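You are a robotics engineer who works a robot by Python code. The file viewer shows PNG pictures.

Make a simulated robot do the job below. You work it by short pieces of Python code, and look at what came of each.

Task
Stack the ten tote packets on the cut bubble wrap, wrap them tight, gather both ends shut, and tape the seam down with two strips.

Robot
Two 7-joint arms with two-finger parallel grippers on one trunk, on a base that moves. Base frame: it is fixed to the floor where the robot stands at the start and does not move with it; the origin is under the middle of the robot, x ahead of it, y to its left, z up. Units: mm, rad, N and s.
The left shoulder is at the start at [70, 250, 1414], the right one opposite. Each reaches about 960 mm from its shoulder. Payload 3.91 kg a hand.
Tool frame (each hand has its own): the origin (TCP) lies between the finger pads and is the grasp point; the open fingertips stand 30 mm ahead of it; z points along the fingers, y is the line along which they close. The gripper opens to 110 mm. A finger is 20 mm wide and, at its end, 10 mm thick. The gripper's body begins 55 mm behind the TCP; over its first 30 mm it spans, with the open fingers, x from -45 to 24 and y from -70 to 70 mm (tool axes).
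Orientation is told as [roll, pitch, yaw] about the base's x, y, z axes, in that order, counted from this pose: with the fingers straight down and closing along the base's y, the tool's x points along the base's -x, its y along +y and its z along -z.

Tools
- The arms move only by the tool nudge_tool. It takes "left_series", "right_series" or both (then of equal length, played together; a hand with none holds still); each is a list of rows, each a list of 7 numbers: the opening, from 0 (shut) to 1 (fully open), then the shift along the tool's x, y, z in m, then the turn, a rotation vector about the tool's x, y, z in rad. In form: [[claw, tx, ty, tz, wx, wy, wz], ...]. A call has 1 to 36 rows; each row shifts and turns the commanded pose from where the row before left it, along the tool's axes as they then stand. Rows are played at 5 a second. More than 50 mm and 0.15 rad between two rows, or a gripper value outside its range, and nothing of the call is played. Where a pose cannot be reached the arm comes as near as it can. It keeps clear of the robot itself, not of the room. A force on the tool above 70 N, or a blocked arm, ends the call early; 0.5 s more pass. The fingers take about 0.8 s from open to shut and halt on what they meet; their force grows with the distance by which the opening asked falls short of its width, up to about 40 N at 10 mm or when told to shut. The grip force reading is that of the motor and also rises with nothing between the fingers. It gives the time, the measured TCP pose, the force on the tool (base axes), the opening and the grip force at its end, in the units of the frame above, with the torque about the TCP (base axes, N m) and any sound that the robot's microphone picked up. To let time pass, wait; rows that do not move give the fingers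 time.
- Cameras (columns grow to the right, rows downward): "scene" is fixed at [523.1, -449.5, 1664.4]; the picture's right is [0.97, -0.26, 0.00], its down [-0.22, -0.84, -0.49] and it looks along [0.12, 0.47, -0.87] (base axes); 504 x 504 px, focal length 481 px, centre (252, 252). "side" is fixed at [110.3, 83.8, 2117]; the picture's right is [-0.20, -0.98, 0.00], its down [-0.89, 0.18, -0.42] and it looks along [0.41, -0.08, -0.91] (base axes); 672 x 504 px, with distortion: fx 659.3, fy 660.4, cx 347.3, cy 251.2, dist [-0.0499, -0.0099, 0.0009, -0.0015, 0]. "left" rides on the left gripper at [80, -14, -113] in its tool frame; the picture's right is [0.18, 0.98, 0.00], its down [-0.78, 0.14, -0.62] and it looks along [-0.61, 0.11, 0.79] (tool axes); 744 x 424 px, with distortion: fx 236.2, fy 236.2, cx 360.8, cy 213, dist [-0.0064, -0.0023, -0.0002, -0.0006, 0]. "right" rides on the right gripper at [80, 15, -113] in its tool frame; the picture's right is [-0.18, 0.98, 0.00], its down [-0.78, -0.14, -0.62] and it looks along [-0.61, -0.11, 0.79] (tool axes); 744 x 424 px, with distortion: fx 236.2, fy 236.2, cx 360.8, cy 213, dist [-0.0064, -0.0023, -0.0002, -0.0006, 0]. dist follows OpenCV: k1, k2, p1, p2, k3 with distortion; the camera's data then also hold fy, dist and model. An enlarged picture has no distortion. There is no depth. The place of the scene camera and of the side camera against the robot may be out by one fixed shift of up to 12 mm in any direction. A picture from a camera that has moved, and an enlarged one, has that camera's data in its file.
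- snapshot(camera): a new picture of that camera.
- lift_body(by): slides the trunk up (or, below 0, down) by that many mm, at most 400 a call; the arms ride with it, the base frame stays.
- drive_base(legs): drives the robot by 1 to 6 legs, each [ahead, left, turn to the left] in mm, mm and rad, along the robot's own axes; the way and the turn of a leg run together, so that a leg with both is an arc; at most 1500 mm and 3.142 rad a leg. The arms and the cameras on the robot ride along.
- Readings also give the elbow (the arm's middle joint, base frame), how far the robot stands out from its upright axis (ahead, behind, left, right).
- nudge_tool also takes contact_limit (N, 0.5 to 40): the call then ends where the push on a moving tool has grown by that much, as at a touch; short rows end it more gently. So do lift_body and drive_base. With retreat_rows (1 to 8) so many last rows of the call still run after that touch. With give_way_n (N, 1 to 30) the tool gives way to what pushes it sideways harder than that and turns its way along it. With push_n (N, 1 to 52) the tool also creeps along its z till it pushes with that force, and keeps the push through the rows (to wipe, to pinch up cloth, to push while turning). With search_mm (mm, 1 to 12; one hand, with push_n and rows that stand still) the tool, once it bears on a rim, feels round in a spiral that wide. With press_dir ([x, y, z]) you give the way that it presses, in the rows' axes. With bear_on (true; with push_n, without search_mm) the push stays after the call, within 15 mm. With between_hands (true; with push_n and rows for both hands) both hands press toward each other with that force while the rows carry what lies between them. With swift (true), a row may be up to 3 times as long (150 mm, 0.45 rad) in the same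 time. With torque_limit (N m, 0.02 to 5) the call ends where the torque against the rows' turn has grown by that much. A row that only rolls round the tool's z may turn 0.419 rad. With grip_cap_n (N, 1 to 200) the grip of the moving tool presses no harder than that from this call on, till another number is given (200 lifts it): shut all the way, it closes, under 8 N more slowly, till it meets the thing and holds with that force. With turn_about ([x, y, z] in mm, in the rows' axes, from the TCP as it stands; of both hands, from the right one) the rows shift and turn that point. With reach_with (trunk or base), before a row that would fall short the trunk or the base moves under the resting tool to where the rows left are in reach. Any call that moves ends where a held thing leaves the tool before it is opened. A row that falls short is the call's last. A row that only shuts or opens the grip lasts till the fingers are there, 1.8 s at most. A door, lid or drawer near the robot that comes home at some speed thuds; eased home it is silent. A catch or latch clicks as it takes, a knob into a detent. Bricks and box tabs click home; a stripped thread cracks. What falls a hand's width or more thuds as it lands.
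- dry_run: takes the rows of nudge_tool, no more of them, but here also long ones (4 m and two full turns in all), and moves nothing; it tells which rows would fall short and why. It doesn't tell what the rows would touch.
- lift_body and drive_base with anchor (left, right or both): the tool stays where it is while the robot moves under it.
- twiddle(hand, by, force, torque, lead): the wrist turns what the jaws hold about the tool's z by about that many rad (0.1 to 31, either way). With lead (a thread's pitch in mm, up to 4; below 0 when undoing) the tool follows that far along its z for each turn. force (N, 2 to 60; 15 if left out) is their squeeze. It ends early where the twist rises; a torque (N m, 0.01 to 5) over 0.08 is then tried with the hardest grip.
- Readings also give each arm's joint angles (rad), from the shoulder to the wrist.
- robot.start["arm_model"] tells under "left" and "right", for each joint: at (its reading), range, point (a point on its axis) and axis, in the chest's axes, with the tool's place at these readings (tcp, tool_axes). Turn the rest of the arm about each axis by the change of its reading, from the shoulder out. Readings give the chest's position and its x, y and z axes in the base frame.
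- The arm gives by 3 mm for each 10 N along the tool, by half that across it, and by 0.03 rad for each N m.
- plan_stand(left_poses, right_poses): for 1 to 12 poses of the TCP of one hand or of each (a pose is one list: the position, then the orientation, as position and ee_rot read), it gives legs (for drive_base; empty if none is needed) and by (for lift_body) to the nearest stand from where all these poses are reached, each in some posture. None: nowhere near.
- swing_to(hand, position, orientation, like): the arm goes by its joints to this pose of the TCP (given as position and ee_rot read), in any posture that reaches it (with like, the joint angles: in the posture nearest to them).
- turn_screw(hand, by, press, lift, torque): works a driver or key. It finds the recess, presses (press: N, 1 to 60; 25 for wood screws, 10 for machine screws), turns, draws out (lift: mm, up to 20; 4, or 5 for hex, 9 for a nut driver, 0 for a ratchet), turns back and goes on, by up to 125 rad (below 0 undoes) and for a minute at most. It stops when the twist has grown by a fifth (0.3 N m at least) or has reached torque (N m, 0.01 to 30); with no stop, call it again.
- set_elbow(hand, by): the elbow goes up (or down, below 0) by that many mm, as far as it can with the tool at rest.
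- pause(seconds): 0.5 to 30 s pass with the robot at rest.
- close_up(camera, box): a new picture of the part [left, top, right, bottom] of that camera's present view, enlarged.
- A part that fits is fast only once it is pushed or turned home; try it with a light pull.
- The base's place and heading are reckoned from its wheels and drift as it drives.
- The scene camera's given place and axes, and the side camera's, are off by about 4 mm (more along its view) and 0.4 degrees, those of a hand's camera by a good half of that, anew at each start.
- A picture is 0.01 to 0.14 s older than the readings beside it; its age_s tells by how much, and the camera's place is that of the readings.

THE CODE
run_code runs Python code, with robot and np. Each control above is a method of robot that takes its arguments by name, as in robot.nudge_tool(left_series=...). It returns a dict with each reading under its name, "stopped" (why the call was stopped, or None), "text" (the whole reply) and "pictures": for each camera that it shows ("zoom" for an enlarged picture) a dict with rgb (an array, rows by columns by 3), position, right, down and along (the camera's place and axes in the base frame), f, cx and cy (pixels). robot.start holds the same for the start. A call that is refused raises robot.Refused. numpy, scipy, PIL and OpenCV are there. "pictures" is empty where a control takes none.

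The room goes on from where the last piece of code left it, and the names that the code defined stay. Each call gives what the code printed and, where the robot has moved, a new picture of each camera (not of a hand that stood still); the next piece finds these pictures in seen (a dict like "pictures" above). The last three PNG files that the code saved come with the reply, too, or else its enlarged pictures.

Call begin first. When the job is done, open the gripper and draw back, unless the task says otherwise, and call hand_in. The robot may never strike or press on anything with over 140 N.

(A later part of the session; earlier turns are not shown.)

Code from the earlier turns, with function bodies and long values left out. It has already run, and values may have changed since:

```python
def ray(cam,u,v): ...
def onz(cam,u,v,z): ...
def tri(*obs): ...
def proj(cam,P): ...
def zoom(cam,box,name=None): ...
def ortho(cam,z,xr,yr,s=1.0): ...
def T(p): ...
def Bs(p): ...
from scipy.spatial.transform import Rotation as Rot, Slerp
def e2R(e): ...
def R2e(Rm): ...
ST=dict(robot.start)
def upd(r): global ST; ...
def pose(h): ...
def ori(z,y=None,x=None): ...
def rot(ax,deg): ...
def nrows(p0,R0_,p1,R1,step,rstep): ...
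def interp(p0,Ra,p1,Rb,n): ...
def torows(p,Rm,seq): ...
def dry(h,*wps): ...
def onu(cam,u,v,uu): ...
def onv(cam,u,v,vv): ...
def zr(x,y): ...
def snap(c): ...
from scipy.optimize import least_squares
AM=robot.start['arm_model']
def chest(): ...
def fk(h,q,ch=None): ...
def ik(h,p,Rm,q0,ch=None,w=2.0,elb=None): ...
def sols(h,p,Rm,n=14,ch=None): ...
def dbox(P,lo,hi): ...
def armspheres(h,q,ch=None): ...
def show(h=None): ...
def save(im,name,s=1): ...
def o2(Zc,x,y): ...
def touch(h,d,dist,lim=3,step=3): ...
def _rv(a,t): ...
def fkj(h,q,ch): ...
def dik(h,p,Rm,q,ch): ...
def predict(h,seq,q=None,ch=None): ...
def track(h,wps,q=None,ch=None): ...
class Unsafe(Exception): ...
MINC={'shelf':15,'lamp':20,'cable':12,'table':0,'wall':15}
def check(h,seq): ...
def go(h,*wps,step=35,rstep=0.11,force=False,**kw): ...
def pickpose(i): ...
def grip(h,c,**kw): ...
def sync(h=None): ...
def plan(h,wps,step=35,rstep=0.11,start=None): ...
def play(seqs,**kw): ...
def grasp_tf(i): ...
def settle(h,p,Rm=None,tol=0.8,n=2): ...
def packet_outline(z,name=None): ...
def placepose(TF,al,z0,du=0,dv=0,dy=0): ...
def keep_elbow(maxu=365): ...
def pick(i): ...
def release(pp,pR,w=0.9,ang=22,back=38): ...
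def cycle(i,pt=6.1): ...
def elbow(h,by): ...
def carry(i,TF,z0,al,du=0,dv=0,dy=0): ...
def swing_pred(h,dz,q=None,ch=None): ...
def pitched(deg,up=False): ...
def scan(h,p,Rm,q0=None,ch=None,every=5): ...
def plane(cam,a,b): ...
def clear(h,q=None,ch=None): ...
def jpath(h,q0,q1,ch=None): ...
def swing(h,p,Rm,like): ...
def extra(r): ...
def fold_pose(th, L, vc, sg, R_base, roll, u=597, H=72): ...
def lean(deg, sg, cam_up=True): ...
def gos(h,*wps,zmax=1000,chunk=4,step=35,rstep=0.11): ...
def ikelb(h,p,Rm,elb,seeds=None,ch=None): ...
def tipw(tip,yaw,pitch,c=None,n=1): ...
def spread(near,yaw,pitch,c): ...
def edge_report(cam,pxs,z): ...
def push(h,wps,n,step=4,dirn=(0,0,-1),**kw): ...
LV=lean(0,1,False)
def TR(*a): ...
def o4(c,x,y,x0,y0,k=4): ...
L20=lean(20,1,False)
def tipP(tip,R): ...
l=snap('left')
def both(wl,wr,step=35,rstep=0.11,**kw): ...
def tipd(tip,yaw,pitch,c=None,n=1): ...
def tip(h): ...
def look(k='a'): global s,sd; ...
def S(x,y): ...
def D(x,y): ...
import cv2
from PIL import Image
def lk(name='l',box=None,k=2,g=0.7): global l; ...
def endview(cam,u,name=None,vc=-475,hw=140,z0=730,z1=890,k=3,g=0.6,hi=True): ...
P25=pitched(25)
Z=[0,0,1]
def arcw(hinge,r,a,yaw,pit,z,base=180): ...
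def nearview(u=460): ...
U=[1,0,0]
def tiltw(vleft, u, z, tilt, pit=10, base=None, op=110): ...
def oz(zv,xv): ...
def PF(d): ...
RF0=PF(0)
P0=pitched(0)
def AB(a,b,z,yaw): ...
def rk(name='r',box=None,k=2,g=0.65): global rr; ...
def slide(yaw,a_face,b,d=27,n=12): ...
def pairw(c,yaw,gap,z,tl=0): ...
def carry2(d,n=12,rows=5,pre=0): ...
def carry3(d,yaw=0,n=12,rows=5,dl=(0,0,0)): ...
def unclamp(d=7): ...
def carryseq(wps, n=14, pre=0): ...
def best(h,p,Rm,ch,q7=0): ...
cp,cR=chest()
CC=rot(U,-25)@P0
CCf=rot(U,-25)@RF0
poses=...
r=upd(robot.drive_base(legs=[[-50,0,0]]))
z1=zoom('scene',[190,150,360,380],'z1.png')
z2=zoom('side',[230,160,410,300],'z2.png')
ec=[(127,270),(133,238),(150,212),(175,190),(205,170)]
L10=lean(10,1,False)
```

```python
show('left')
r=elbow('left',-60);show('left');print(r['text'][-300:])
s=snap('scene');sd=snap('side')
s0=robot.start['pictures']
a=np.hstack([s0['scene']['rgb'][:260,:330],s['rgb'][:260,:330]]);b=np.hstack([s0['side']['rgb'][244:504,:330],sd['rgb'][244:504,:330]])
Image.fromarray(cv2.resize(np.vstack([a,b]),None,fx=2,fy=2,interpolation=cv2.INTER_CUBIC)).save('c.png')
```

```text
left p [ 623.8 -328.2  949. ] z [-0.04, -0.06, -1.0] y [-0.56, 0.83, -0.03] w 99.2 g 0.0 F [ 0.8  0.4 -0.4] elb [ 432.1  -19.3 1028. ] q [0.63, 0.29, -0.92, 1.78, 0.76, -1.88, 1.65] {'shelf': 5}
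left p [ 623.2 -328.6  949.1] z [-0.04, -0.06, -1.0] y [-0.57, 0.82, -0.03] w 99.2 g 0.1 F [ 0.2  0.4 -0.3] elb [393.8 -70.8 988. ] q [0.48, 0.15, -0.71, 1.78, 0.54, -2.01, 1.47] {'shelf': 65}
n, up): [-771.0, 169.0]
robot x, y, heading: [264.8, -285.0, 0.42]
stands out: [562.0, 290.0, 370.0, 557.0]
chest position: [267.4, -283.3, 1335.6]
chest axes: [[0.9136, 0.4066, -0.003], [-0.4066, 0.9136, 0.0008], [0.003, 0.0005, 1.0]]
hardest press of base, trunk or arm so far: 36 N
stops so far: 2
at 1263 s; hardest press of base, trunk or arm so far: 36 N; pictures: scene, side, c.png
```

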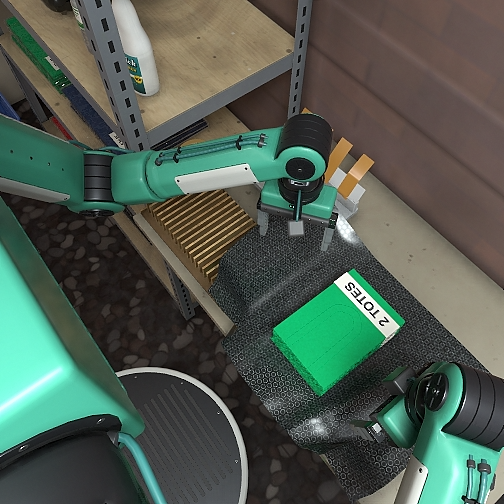

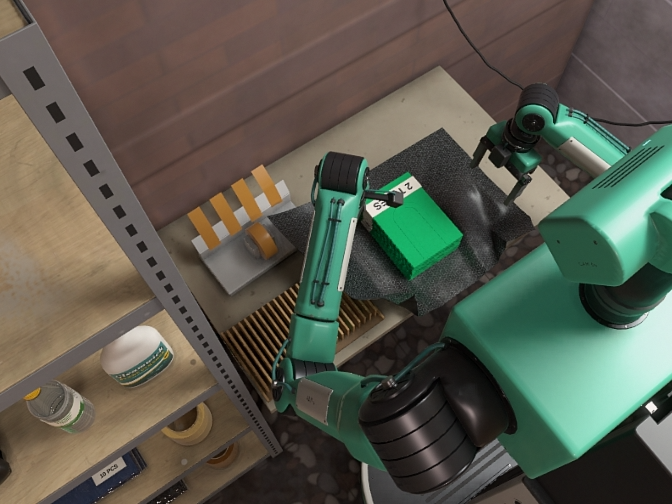

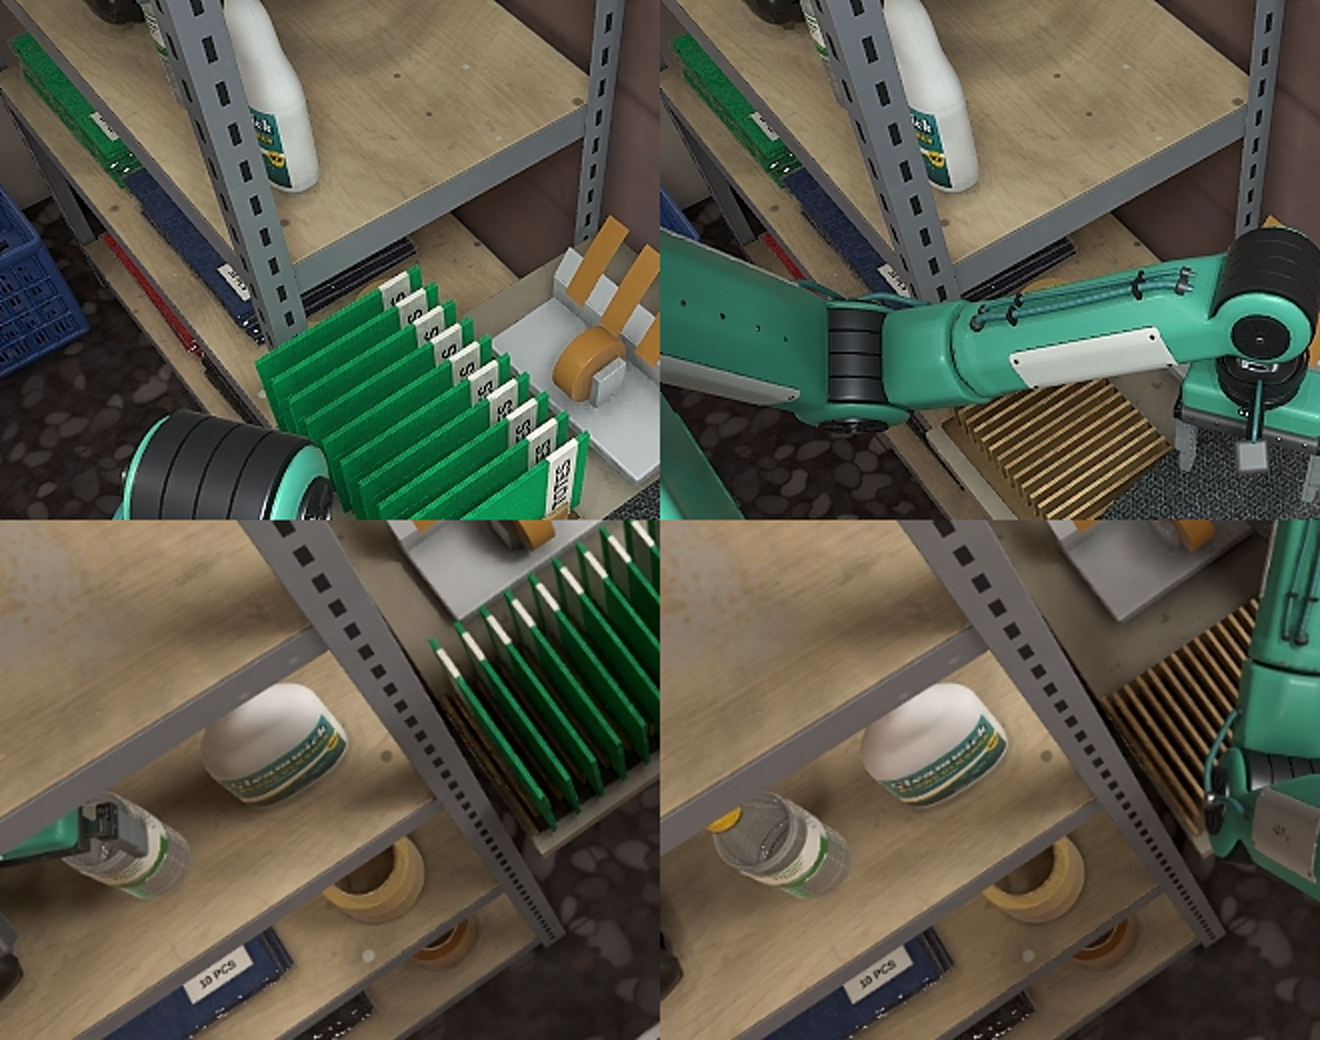

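```python
MINC['shelf']=35
def iksol(h,p,Rm,elb,q0=None,q7=None,ch=None):
    rg=np.array(AM[h]['range']);ch=ch or chest();q=np.array(ST[h+'_joint angles'] if q0 is None else q0,float)
    if q7 is not None: q[6]=q7
    q=np.clip(q,rg[:,0]+0.05,rg[:,1]-0.05)
    def f_(q):
        a,b,pts,_=fkj(h,q,ch);return np.concatenate([a-p,300*Rot.from_matrix(b@Rm.T).as_rotvec(),0.01*(pts[3]-elb)])
    so=least_squares(f_,q,bounds=(rg[:,0]+0.04,rg[:,1]-0.04),max_nfev=60)
    return so.x,np.linalg.norm(so.fun[:6])
def jclear(h,q0,q1):
    cm={};ps=[];ch=chest()
    for t_ in np.linspace(0,1,15):
        q=np.array(q0)+(np.array(q1)-q0)*t_;a,b,_=fk(h,q,ch);ps.append(a+30*b[:,2])
        for k,v in clear(h,q,ch).items(): cm[k]=min(v,cm.get(k,999))
    return cm,np.min(ps,0),np.max(ps,0)
def sw(h,tp,Rm,elb,q7=None,do=True):
    p=tipP(tp,Rm);q,e=iksol(h,p,Rm,np.array(elb,float),q7=q7);cm,lo,hi=jclear(h,ST[h+'_joint angles'],q)
    print('  sw',np.round(q,2).tolist(),'err %.1f'%e,'elb',fkj(h,q,chest())[2][3],cm,'tip range',lo,hi)
    if e>1.5 or any(v<MINC[k] for k,v in cm.items()): raise Unsafe('swing')
    if do: swing(h,p,Rm,q)
    return q
L20=lean(20,1,False)
q=sw('left',[620,-330,915],L20,[360,-90,960],q7=-0.5,do=False)
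track('left',[(tipP([610,-200,880],L20),L20),(tipP([610,-185,815],L20),L20),(tipP([610,-300,815],L20),L20),(tipP([610,-394,800],LV),LV),(tipP([610,-394,768],LV),LV)],q=q)
```

```text
sw [0.31, 0.12, -0.48, 1.85, 0.59, -1.86, -0.88] err 0.0 elb [334.7 -79.2 963.1] {'shelf': 65} tip range [ 618.3 -334.5  915. ] [ 620. -330.  920.]
   [ 610.  -189.7  908.2] err 0.0 [0.19, 0.34, -0.3, 1.89, 0.73, -1.79, -1.06] elb [284.9   7.1 967.1] wr [ 610.  -124.7 1086.7] {'shelf': 29}
   [ 610.  -174.7  843.2] err 0.0 [0.13, 0.35, -0.3, 1.76, 0.71, -1.65, -1.17] elb [264.5  11.6 964.2] wr [ 610.  -109.7 1021.7] {'shelf': 23}
   [ 610.  -289.7  843.2] err 0.0 [0.19, 0.18, -0.45, 1.73, 0.56, -1.64, -1.03] elb [286.8 -57.5 951.4] wr [ 610.  -224.7 1021.7] {'shelf': 44}
   [ 610. -394.  830.] err 0.0 [0.34, -0.03, -0.73, 1.51, 0.21, -1.77, -0.81] elb [ 340.9 -145.4  964.2] wr [ 610.  -393.9 1020. ] {'table': 119}
   [ 610. -394.  798.] err 0.0 [0.33, -0.03, -0.74, 1.43, 0.2, -1.69, -0.82] elb [ 336.4 -145.2  962.4] wr [ 610.  -393.9  988. ] {'table': 87}
at 1263 s; hardest press of base, trunk or arm so far: 36 N; pictures: none, as the robot has not moved
```

```python
Lx=lambda d: lean(d,1,False)
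q=sw('left',[615,-320,905],L20,[350,-90,955],q7=-0.5)
show('left')
WF=[(tipP([610,-202,885],Lx(12)),Lx(12)),(tipP([610,-199,822],Lx(10)),Lx(10)),(tipP([610,-260,850],Lx(18)),Lx(18)),(tipP([610,-320,882],Lx(22)),Lx(22)),(tipP([610,-385,897],Lx(22)),Lx(22)),(tipP([610,-440,892],Lx(15)),Lx(15)),(tipP([610,-420,858],Lx(8)),Lx(8)),(tipP([610,-394,830],LV),LV),(tipP([610,-394,775],LV),LV)]
track('left',WF)
```

```text
sw [0.28, 0.12, -0.45, 1.86, 0.57, -1.85, -0.92] err 0.0 elb [321.4 -78.4 958.4] {'shelf': 65} tip range [ 615.  -332.1  905. ] [ 618.8 -320.   920. ]
MSG ['hardest press of base, trunk or arm so far: 36 N']
left p [ 616.5 -310.5  931.9] z [-0.0, -0.34, -0.94] y [1.0, -0.0, 0.0] w 99.2 g 0.0 F [-0.8 -0.1 -1. ] elb [335.7 -48.9 968.2] q [0.31, 0.2, -0.52, 1.87, 0.65, -1.8, -0.84] {'shelf': 87}
   [ 610.  -195.8  914.3] err 0.0 [0.26, 0.39, -0.44, 1.91, 0.68, -1.82, -0.94] elb [309.7  25.9 981.8] wr [ 610.  -156.2 1100.2] {'shelf': 29}
   [ 610.  -193.8  851.5] err 0.0 [0.22, 0.39, -0.49, 1.79, 0.61, -1.69, -0.99] elb [294.7  23.8 976.4] wr [ 610.  -160.7 1038.6] {'shelf': 33}
   [ 610.  -250.7  878.5] err 0.0 [0.23, 0.3, -0.48, 1.82, 0.66, -1.7, -0.95] elb [301.6  -8.3 967.1] wr [ 610.  -191.9 1059.2] {'shelf': 48}
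   [ 610.  -308.8  909.8] err 0.0 [0.27, 0.21, -0.51, 1.84, 0.66, -1.73, -0.88] elb [317.6 -46.1 962.7] wr [ 610.  -237.5 1086. ] {'shelf': 75}
   [ 610.  -373.8  924.8] err 0.0 [0.32, 0.1, -0.59, 1.8, 0.59, -1.75, -0.8] elb [337.6 -92.  963.6] wr [ 610.  -302.5 1101. ] {'shelf': 106}
   [ 610.  -432.2  921. ] err 0.0 [0.4, -0.02, -0.72, 1.68, 0.46, -1.79, -0.72] elb [ 363.4 -139.1  974. ] wr [ 610.  -383.  1104.5] {}
   [ 610.  -415.8  887.7] err 0.0 [0.4, 0.01, -0.77, 1.62, 0.4, -1.8, -0.72] elb [ 364.7 -130.7  974.3] wr [ 610.  -389.3 1075.9] {}
   [ 610. -394.  860.] err 0.0 [0.42, 0.03, -0.82, 1.57, 0.33, -1.82, -0.71] elb [ 368.6 -122.7  976. ] wr [ 610.  -393.9 1050. ] {'shelf': 117}
   [ 610. -394.  805.] err 0.0 [0.39, 0.03, -0.84, 1.45, 0.31, -1.69, -0.73] elb [ 358.6 -122.7  971.3] wr [ 610.  -393.9  995. ] {'table': 94}
at 1267 s; hardest press of base, trunk or arm so far: 36 N; pictures: scene, left, side
```

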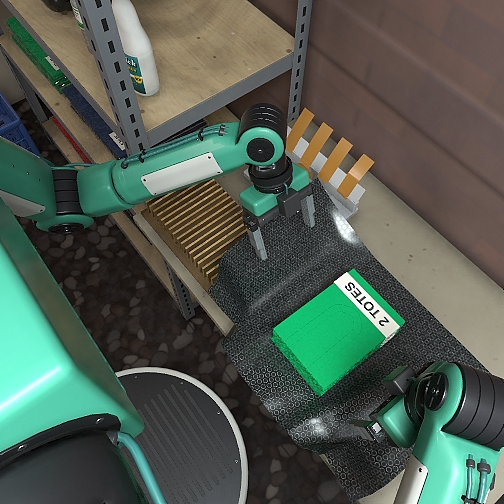

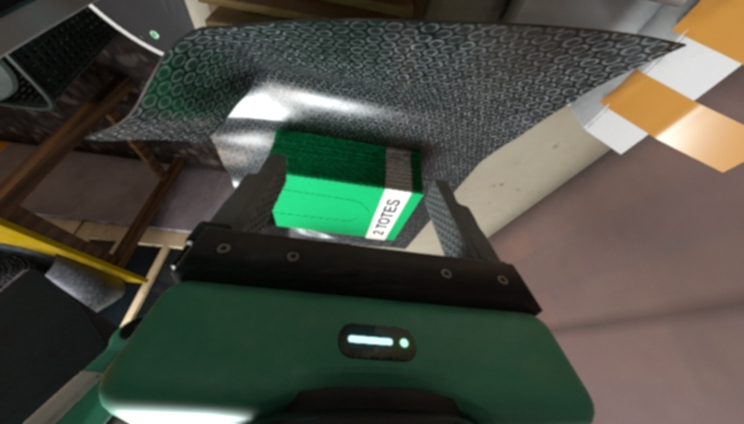

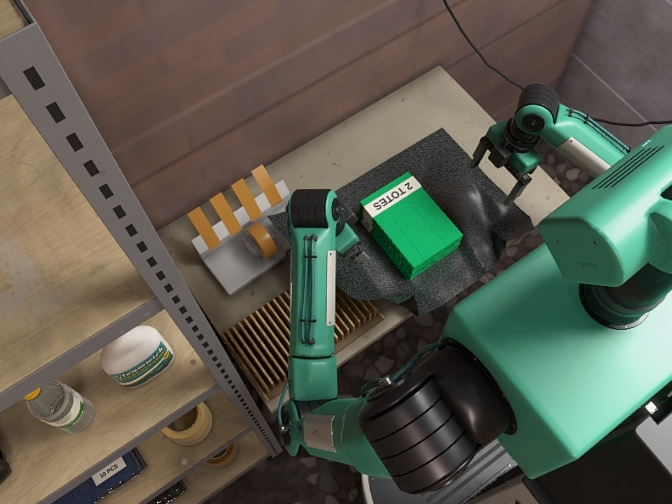

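```python
l0=l;l1=snap('left')
e0=[(960,466),(860,480),(760,480),(660,477),(560,470)]
for p in [(260,24),(330,21),(400,18),(500,25)]:
    bestr=min((TR((l1,*p),o2(l0,*(np.array(e0[i])+(np.array(e0[i+1])-e0[i])*t))) for i in range(4) for t in np.linspace(0,1,9)),key=lambda r:r[1][0]);print(p,bestr)
gos('right',(tipP([600,-590,900],lean(25,-1,False)),lean(25,-1,False)),zmax=975,chunk=2)
elbow('right',-40);show('right')
r=upd(robot.drive_base(legs=[[0,-60,0]]));print(r['stopped'],chest()[0]);sync();show()
track('left',WF[:3])
```

```text
(260, 24) (array([ 550.9, -254.3,  868.9]), array([0.1, 0.1]))
(330, 21) (array([ 584.6, -247.6,  866.6]), array([1.5, 1.5]))
(400, 18) (array([ 621.7, -240.7,  862.8]), array([0.8, 0.8]))
(500, 25) (array([ 674.4, -234.6,  859.6]), array([1.5, 1.5]))
MSG ['hardest press of base, trunk or arm so far: 36 N']
MSG ['hardest press of base, trunk or arm so far: 36 N']
right p [ 599.1 -602.5  929.7] z [-0.0, 0.42, -0.91] y [-1.0, 0.0, 0.0] w 98.3 g 0.1 F [-0.7 -0.5  0. ] elb [ 260.6 -697.1  951.2] q [0.12, 0.2, 0.02, 1.93, 0.7, -1.98, -1.31] {}
None [ 126.9 -428.5 1336.1]
left p [ 615.4 -370.3  931.7] z [-0.0, -0.34, -0.94] y [1.0, -0.0, 0.0] w 99.2 g 0.0 F [-0.2  0.4 -1. ] elb [ 333.2 -107.3  967.2] q [0.31, 0.2, -0.52, 1.87, 0.65, -1.8, -0.84] {}
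right p [ 600.9 -662.9  928.5] z [0.0, 0.42, -0.91] y [-1.0, 0.0, 0.0] w 98.3 g 0.1 F [ 0.5  0.4 -0.5] elb [ 260.1 -757.5  949.7] q [0.12, 0.2, 0.02, 1.93, 0.7, -1.98, -1.31] {'cable': 105}
   [ 610.  -195.8  914.3] err 0.0 [0.22, 0.49, -0.35, 1.91, 0.76, -1.8, -1.02] elb [292.3   2.4 994.2] wr [ 610.  -156.2 1100.2] {'shelf': 45}
   [ 610.  -193.8  851.5] err 0.0 [0.18, 0.48, -0.4, 1.79, 0.68, -1.67, -1.08] elb [278.5  -3.  987.7] wr [ 610.  -160.7 1038.6] {'shelf': 49}
   [ 610.  -250.7  878.5] err 0.0 [0.2, 0.4, -0.39, 1.84, 0.74, -1.69, -1.03] elb [286.  -32.4 976.2] wr [ 610.  -191.9 1059.2] {'shelf': 65}
at 1272 s; hardest press of base, trunk or arm so far: 36 N; pictures: scene, right, left, side
```

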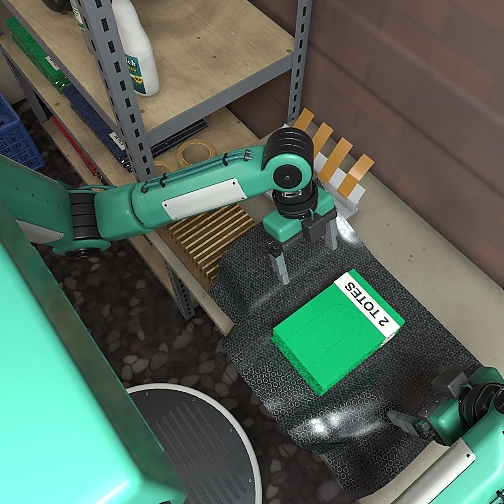

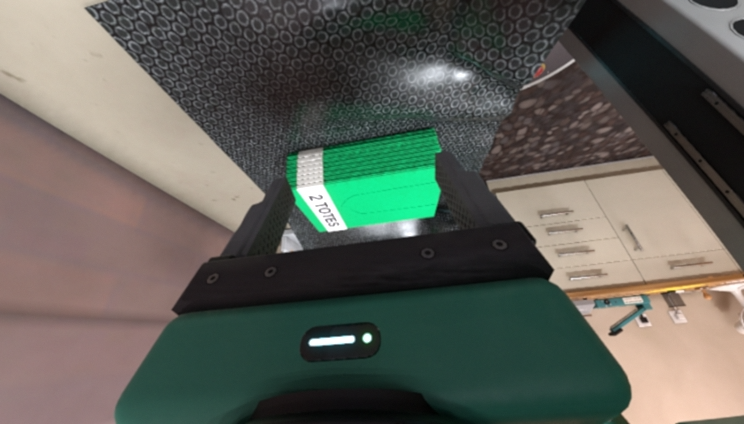

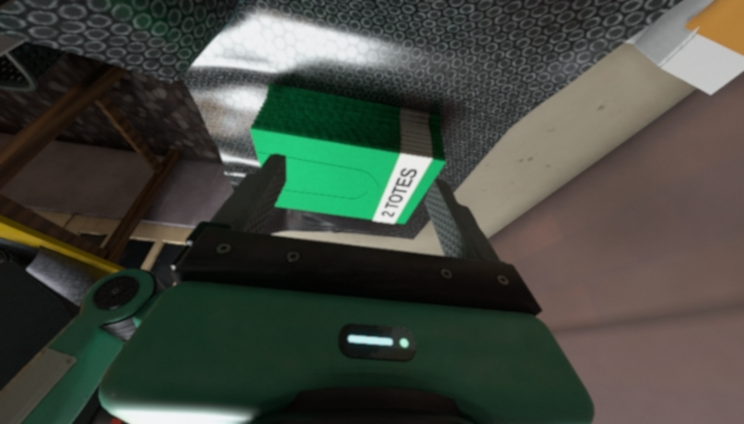

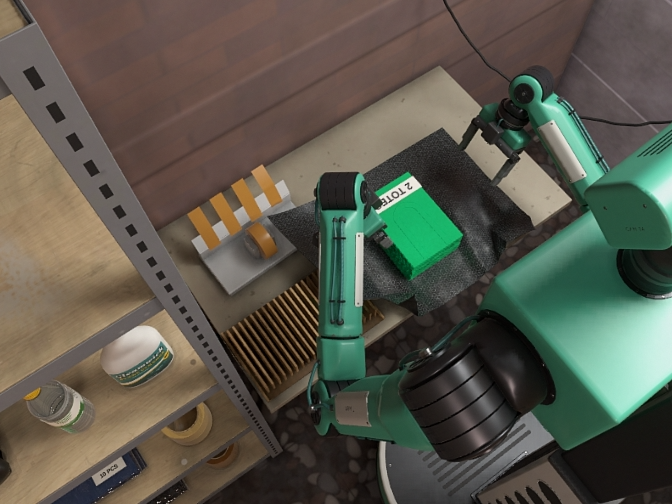

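```python
HP=['hardest press of base, trunk or arm so far: 36 N']
def upd(r):
    ls=r['text'].split('\n')
    for x_ in ls:
        if x_.startswith('hardest press') and x_ not in HP: HP.append(x_);print('!!',x_)
    r['text']='\n'.join(x_ for x_ in ls if not x_.startswith('hardest press'))
    for k,v in r.items():
        if k not in('pictures',): ST[k]=v
    return r
def gos(h,*wps,zmax=1000,chunk=3,step=35,rstep=0.11,minclear=60):
    sq=plan(h,wps,step,rstep)
    def tuck():
        e=T(ST[h+'_elbow']);c=clear(h);c=min(c.get('shelf',120),c.get('lamp',120),c.get('cable',120))
        if e[2]>zmax+20 and c<110: elbow(h,zmax-e[2])
    for i in range(0,len(sq),chunk):
        tuck();check(h,sq[i:i+chunk]);r=play({h:sq[i:i+chunk]})
        if r['stopped']: raise Exception('stopped')
    tuck()
sw('left',[610,-213,890],Lx(14),[250,-40,965]);show('left')
gos('left',(tipP([610,-212,824],Lx(14)),Lx(14)),zmax=965,chunk=2);show('left')
gos('left',(tipP([610,-265,848],Lx(18)),Lx(18)),(tipP([610,-320,878],Lx(22)),Lx(22)),zmax=965,chunk=3,step=20);show('left')
look('a');lk('l')
```

```text
sw [0.18, 0.35, -0.23, 1.91, 0.66, -1.89, -1.13] err 0.0 elb [283.  -47.7 969.6] {'shelf': 70} tip range [ 610.  -380.1  890. ] [ 616.1 -213.   905.8]
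left p [ 609.1 -206.4  919.5] z [-0.0, -0.24, -0.97] y [1.0, 0.0, -0.0] w 99.2 g 0.1 F [-0.2  0.1  0.3] elb [282.4 -31.3 972.2] q [0.19, 0.38, -0.26, 1.92, 0.69, -1.87, -1.09] {'shelf': 64}
left p [ 609.2 -205.   854.1] z [0.0, -0.24, -0.97] y [1.0, 0.0, 0.0] w 99.2 g 0.1 F [-1.4  0.4 -0.1] elb [271.9 -22.7 975.3] q [0.15, 0.41, -0.33, 1.81, 0.67, -1.7, -1.13] {'shelf': 62}
left p [ 611.5 -307.3  903.4] z [0.0, -0.38, -0.93] y [1.0, -0.0, 0.0] w 99.2 g 0.0 F [-0.1  0.  -0.7] elb [293.4 -78.  962. ] q [0.21, 0.27, -0.39, 1.87, 0.7, -1.75, -0.99] {'shelf': 114}
at 1281 s; hardest press of base, trunk or arm so far: 36 N; pictures: scene, left, side, a.png, l.png
```

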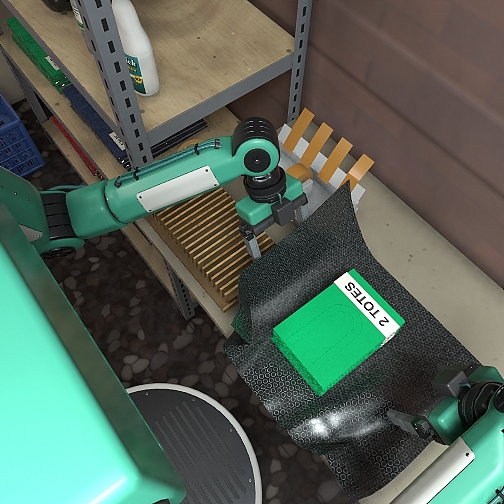

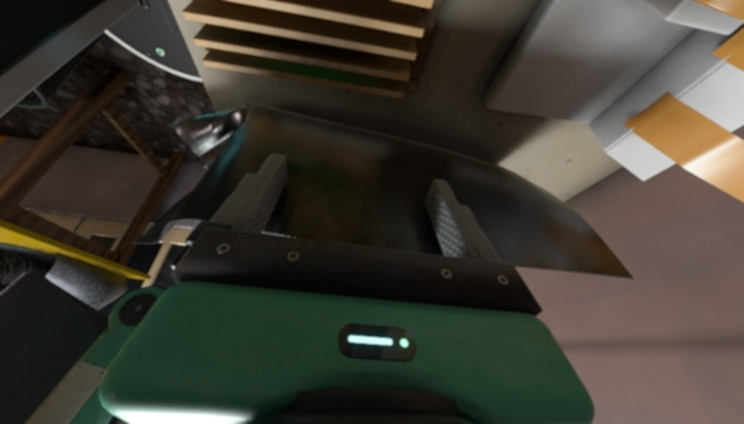

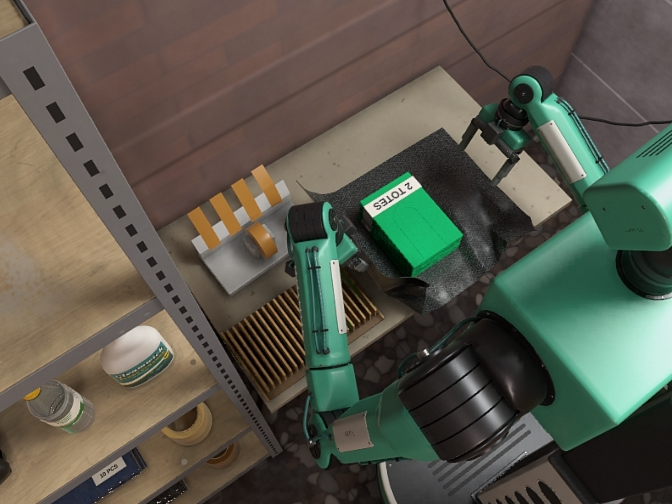

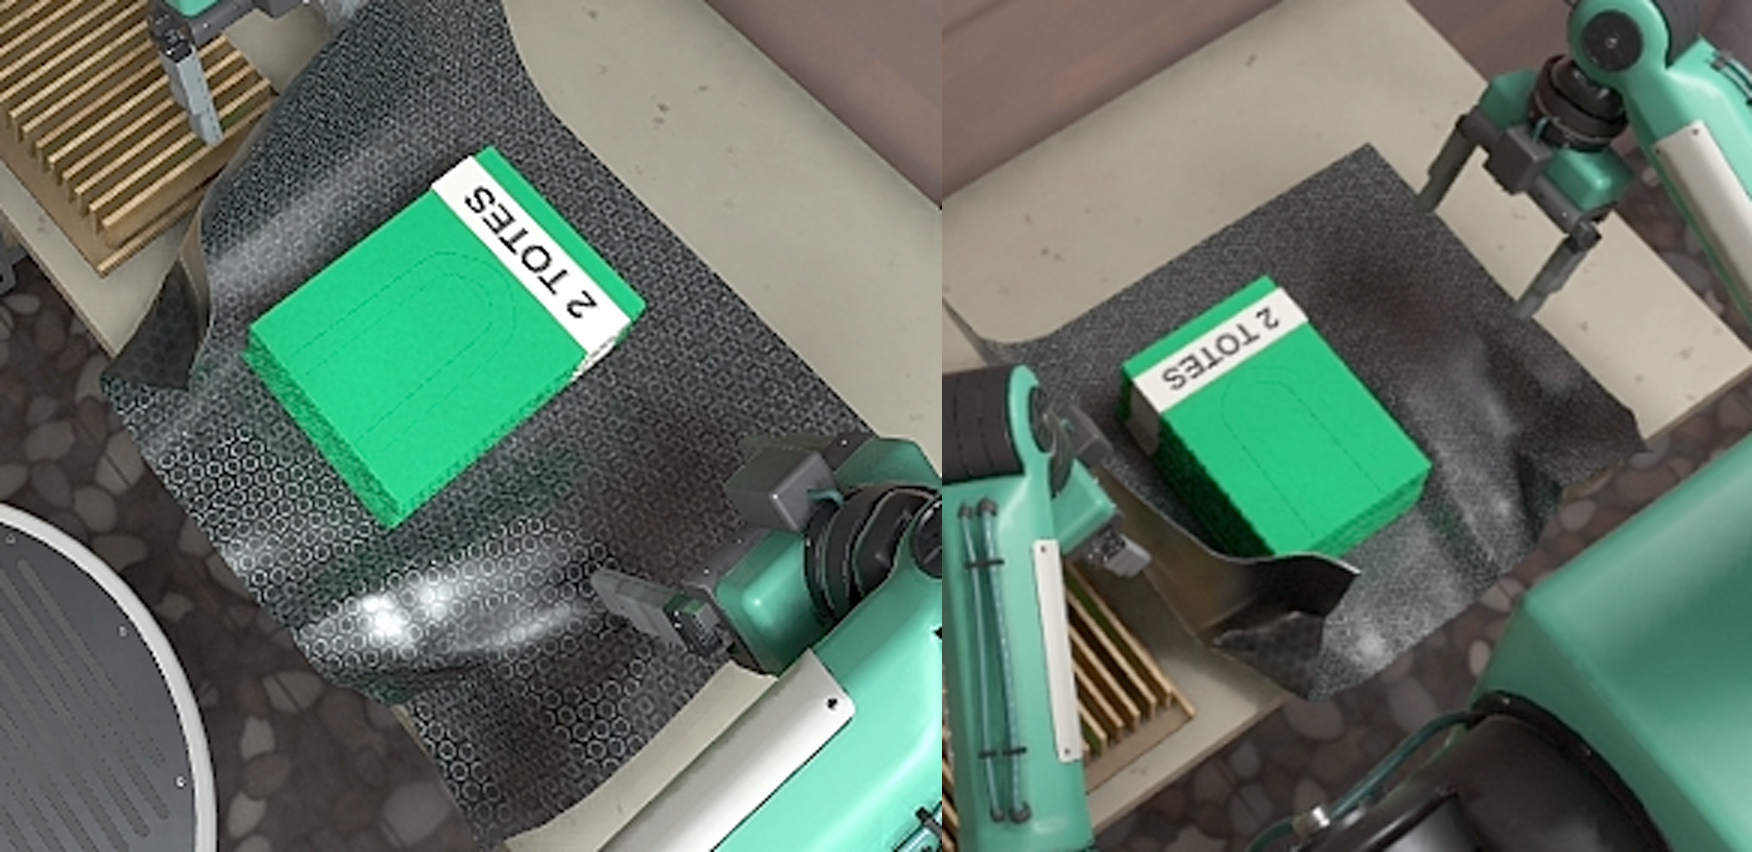

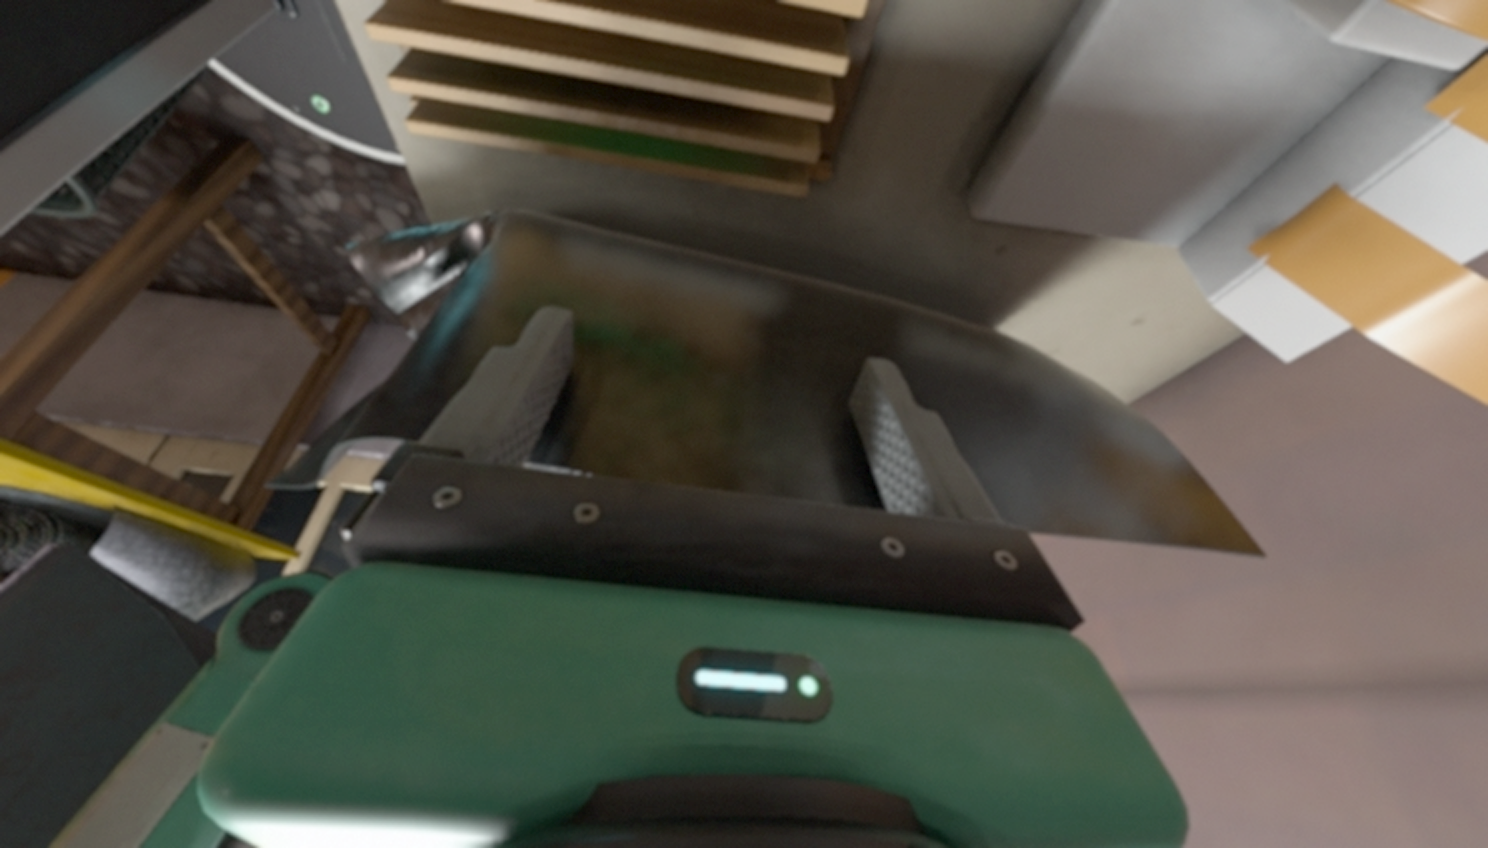

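```python
gos('left',(tipP([610,-385,890],Lx(22)),Lx(22)),(tipP([610,-440,882],Lx(15)),Lx(15)),(tipP([610,-410,855],Lx(6)),Lx(6)),(tipP([610,-368,822],LV),LV),(tipP([610,-366,785],LV),LV),zmax=975,chunk=5,step=20)
look('b')
go('left',(tipP([610,-392,773],LV),LV),step=6)
show('left');look('a');rk()
```

```text
left p [ 611.6 -392.1  804.6] z [-0.0, 0.0, -1.0] y [1.0, -0.0, -0.0] w 99.2 g 0.1 F [-0.2  0.4 -0.4] elb [ 334.7 -143.2  959.9] q [0.32, 0.12, -0.75, 1.55, 0.3, -1.71, -0.82] {'table': 94}
at 1289 s; hardest press of base, trunk or arm so far: 36 N; pictures: scene, left, side, b.png, a.png, r.png
```

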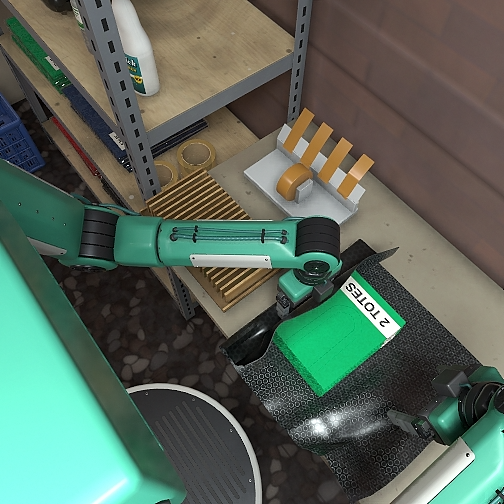

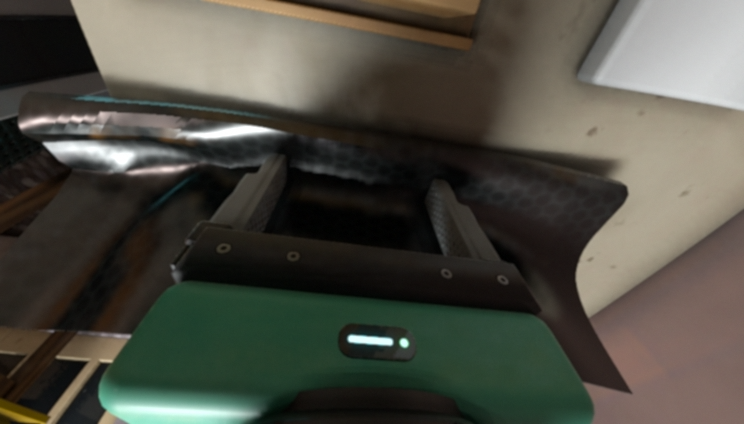

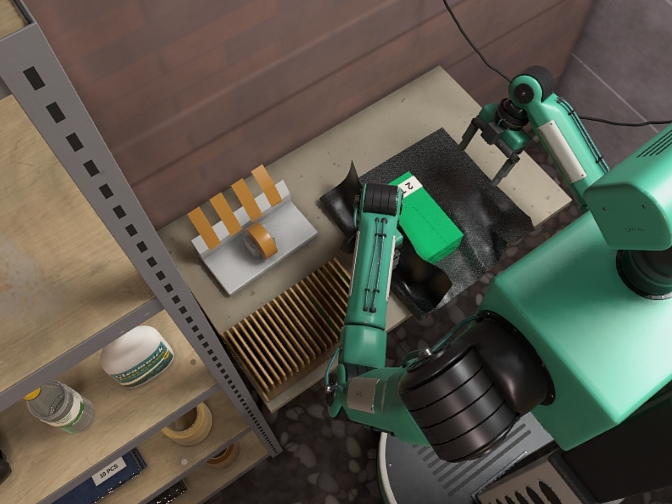

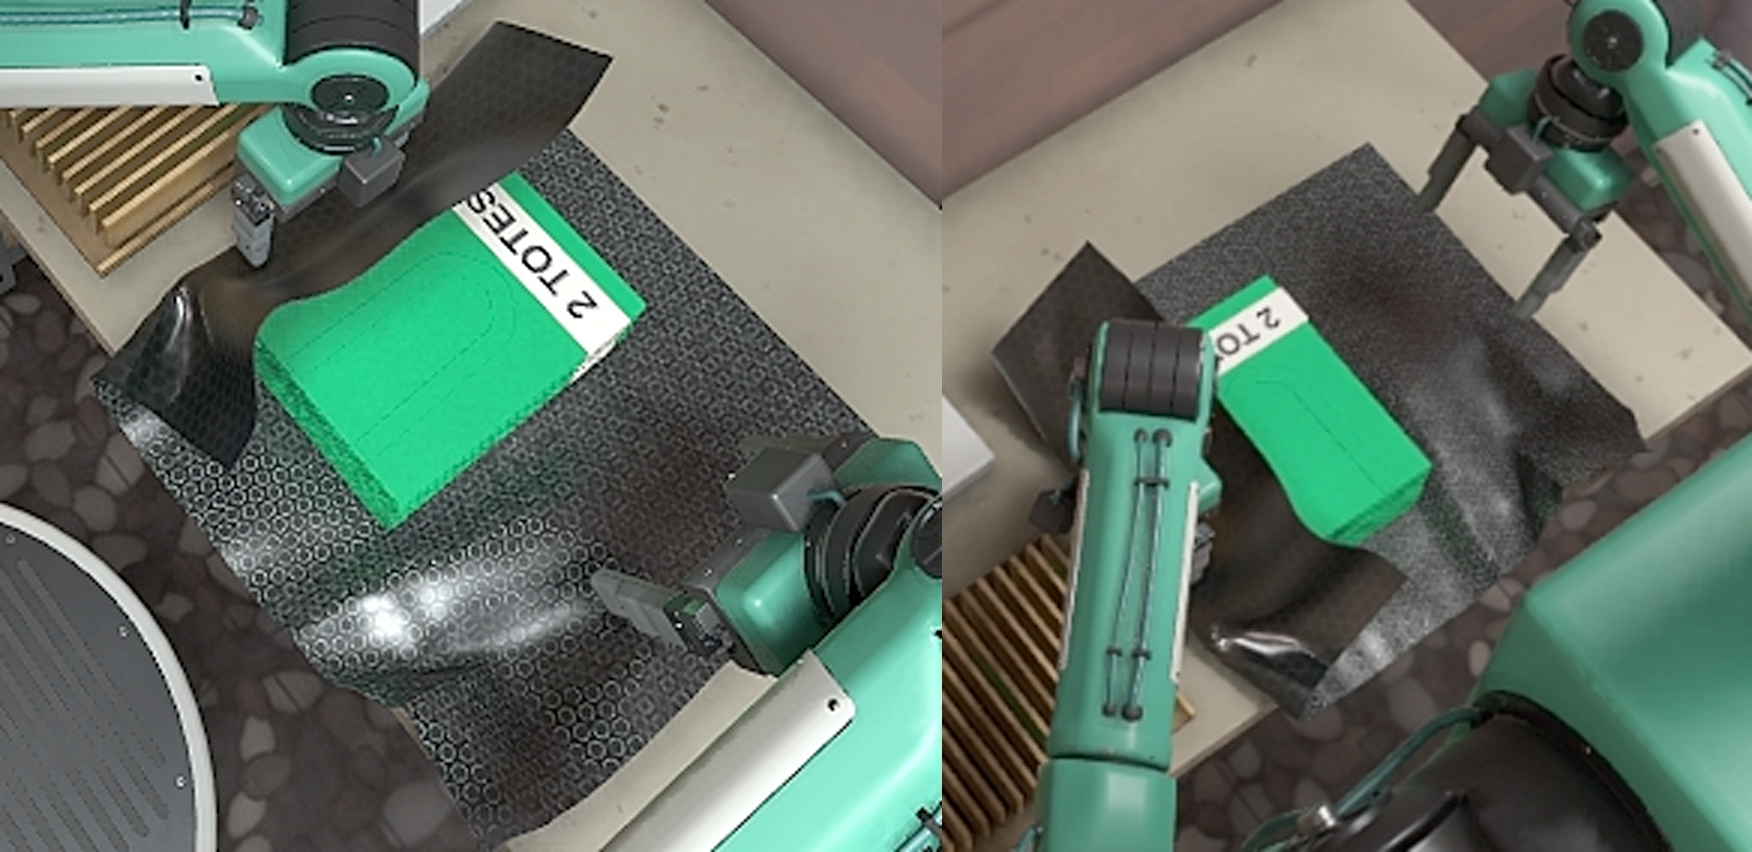

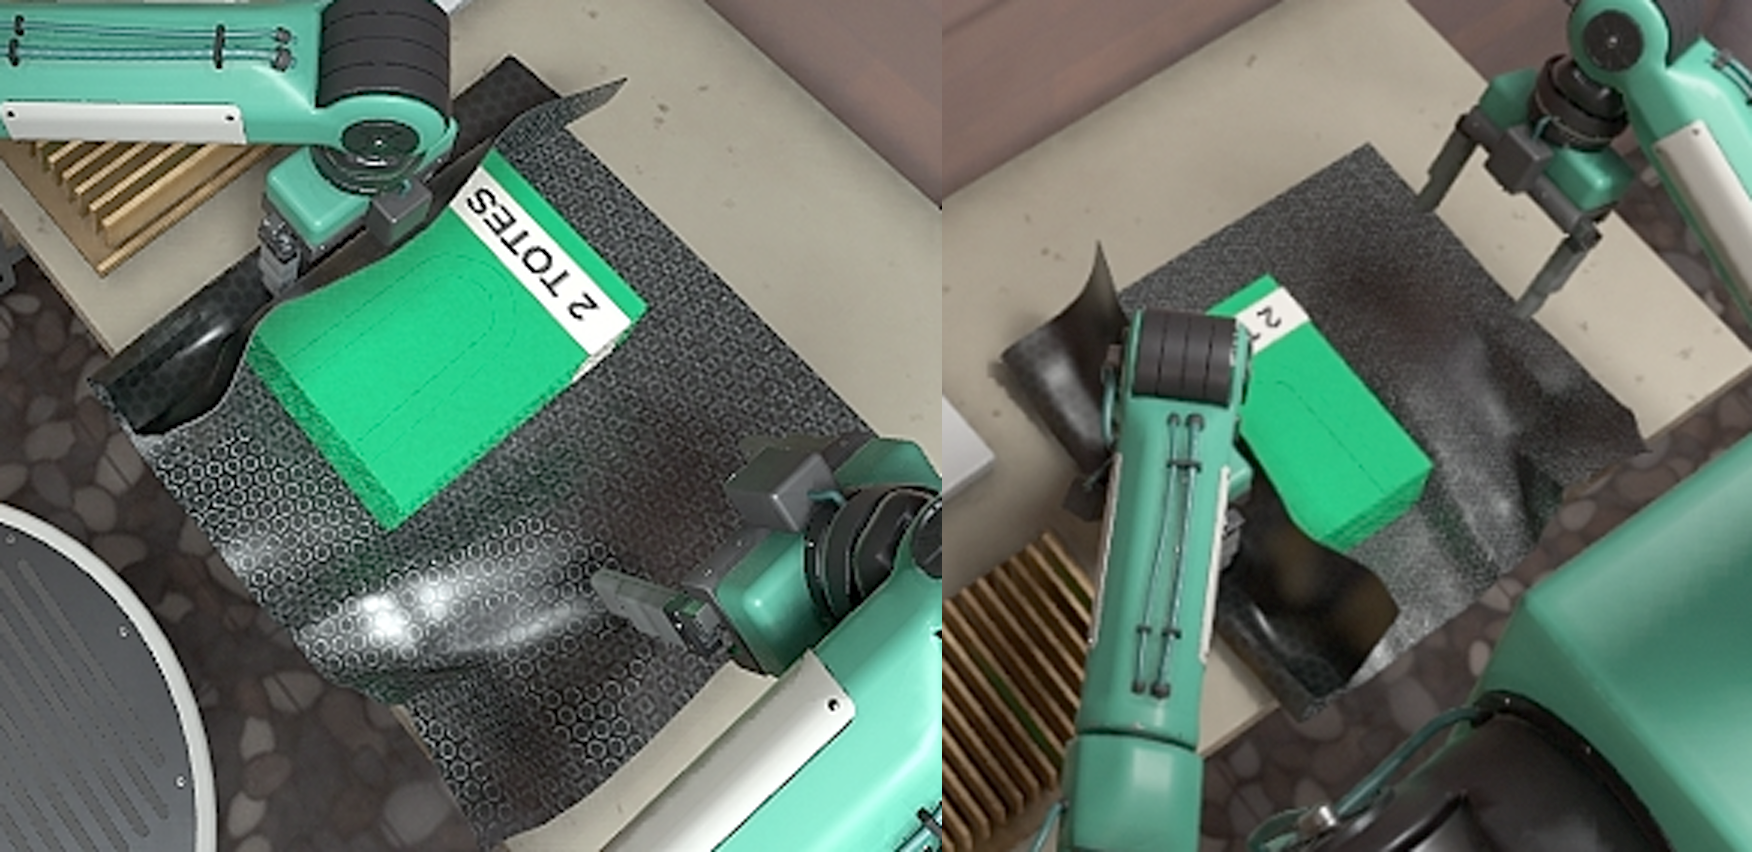

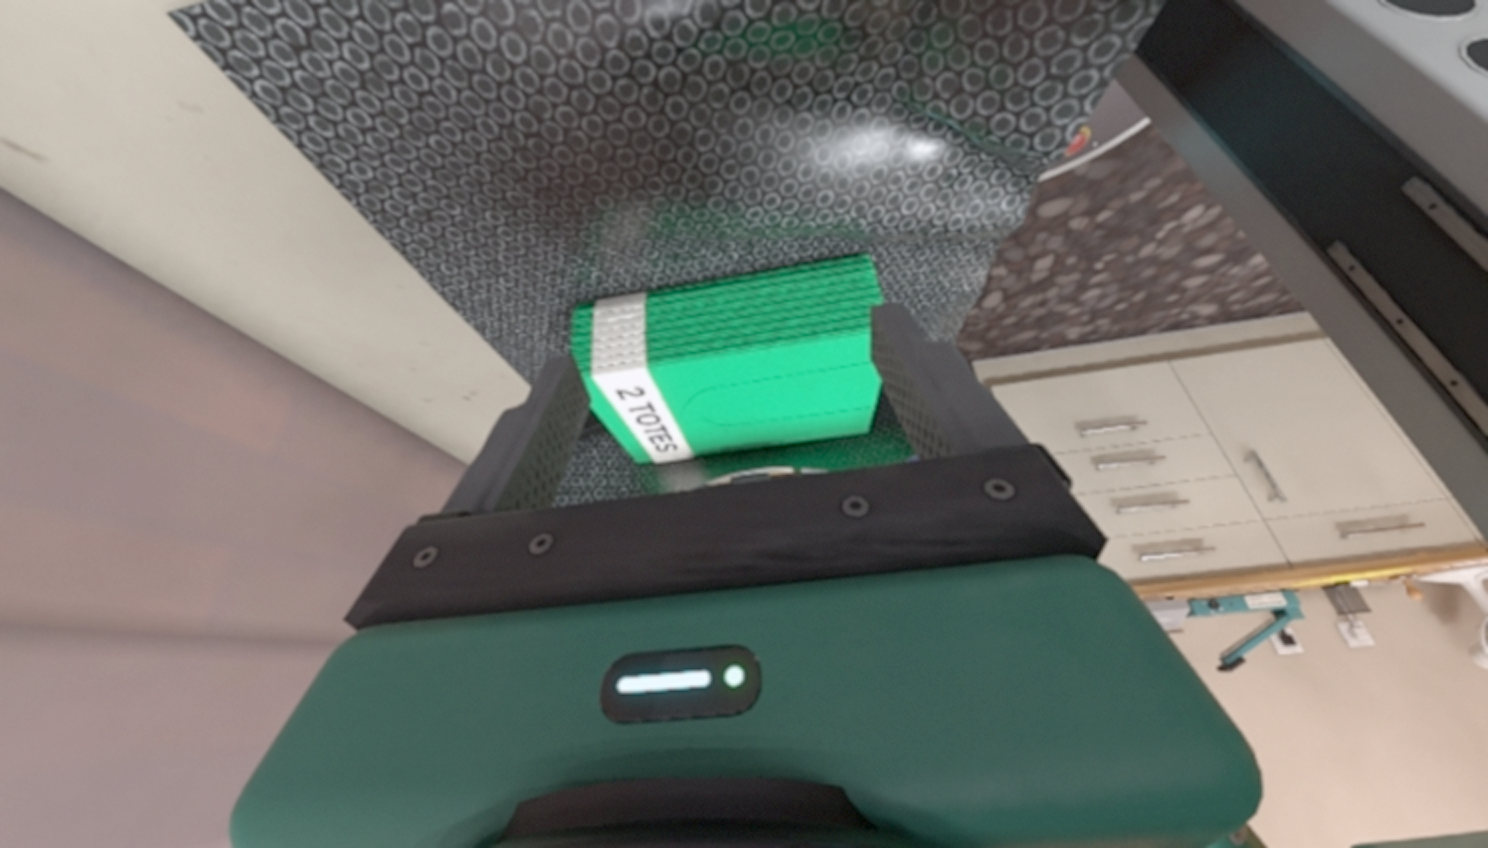

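```python
import inspect
look('a')
show()
```

```text
left p [ 611.6 -392.1  804.6] z [-0.0, 0.0, -1.0] y [1.0, -0.0, -0.0] w 99.2 g 0.1 F [-0.2  0.4 -0.4] elb [ 334.7 -143.2  959.9] q [0.32, 0.12, -0.75, 1.55, 0.3, -1.71, -0.82] {'table': 94}
right p [ 600.9 -662.4  929.2] z [-0.0, 0.42, -0.91] y [-1.0, -0.0, 0.0] w 98.3 g 0.1 F [-0.2  0.1 -0.3] elb [ 260.8 -757.7  951.6] q [0.12, 0.2, 0.02, 1.93, 0.7, -1.98, -1.31] {'cable': 106}
at 1289 s; hardest press of base, trunk or arm so far: 36 N; pictures: a.png
```

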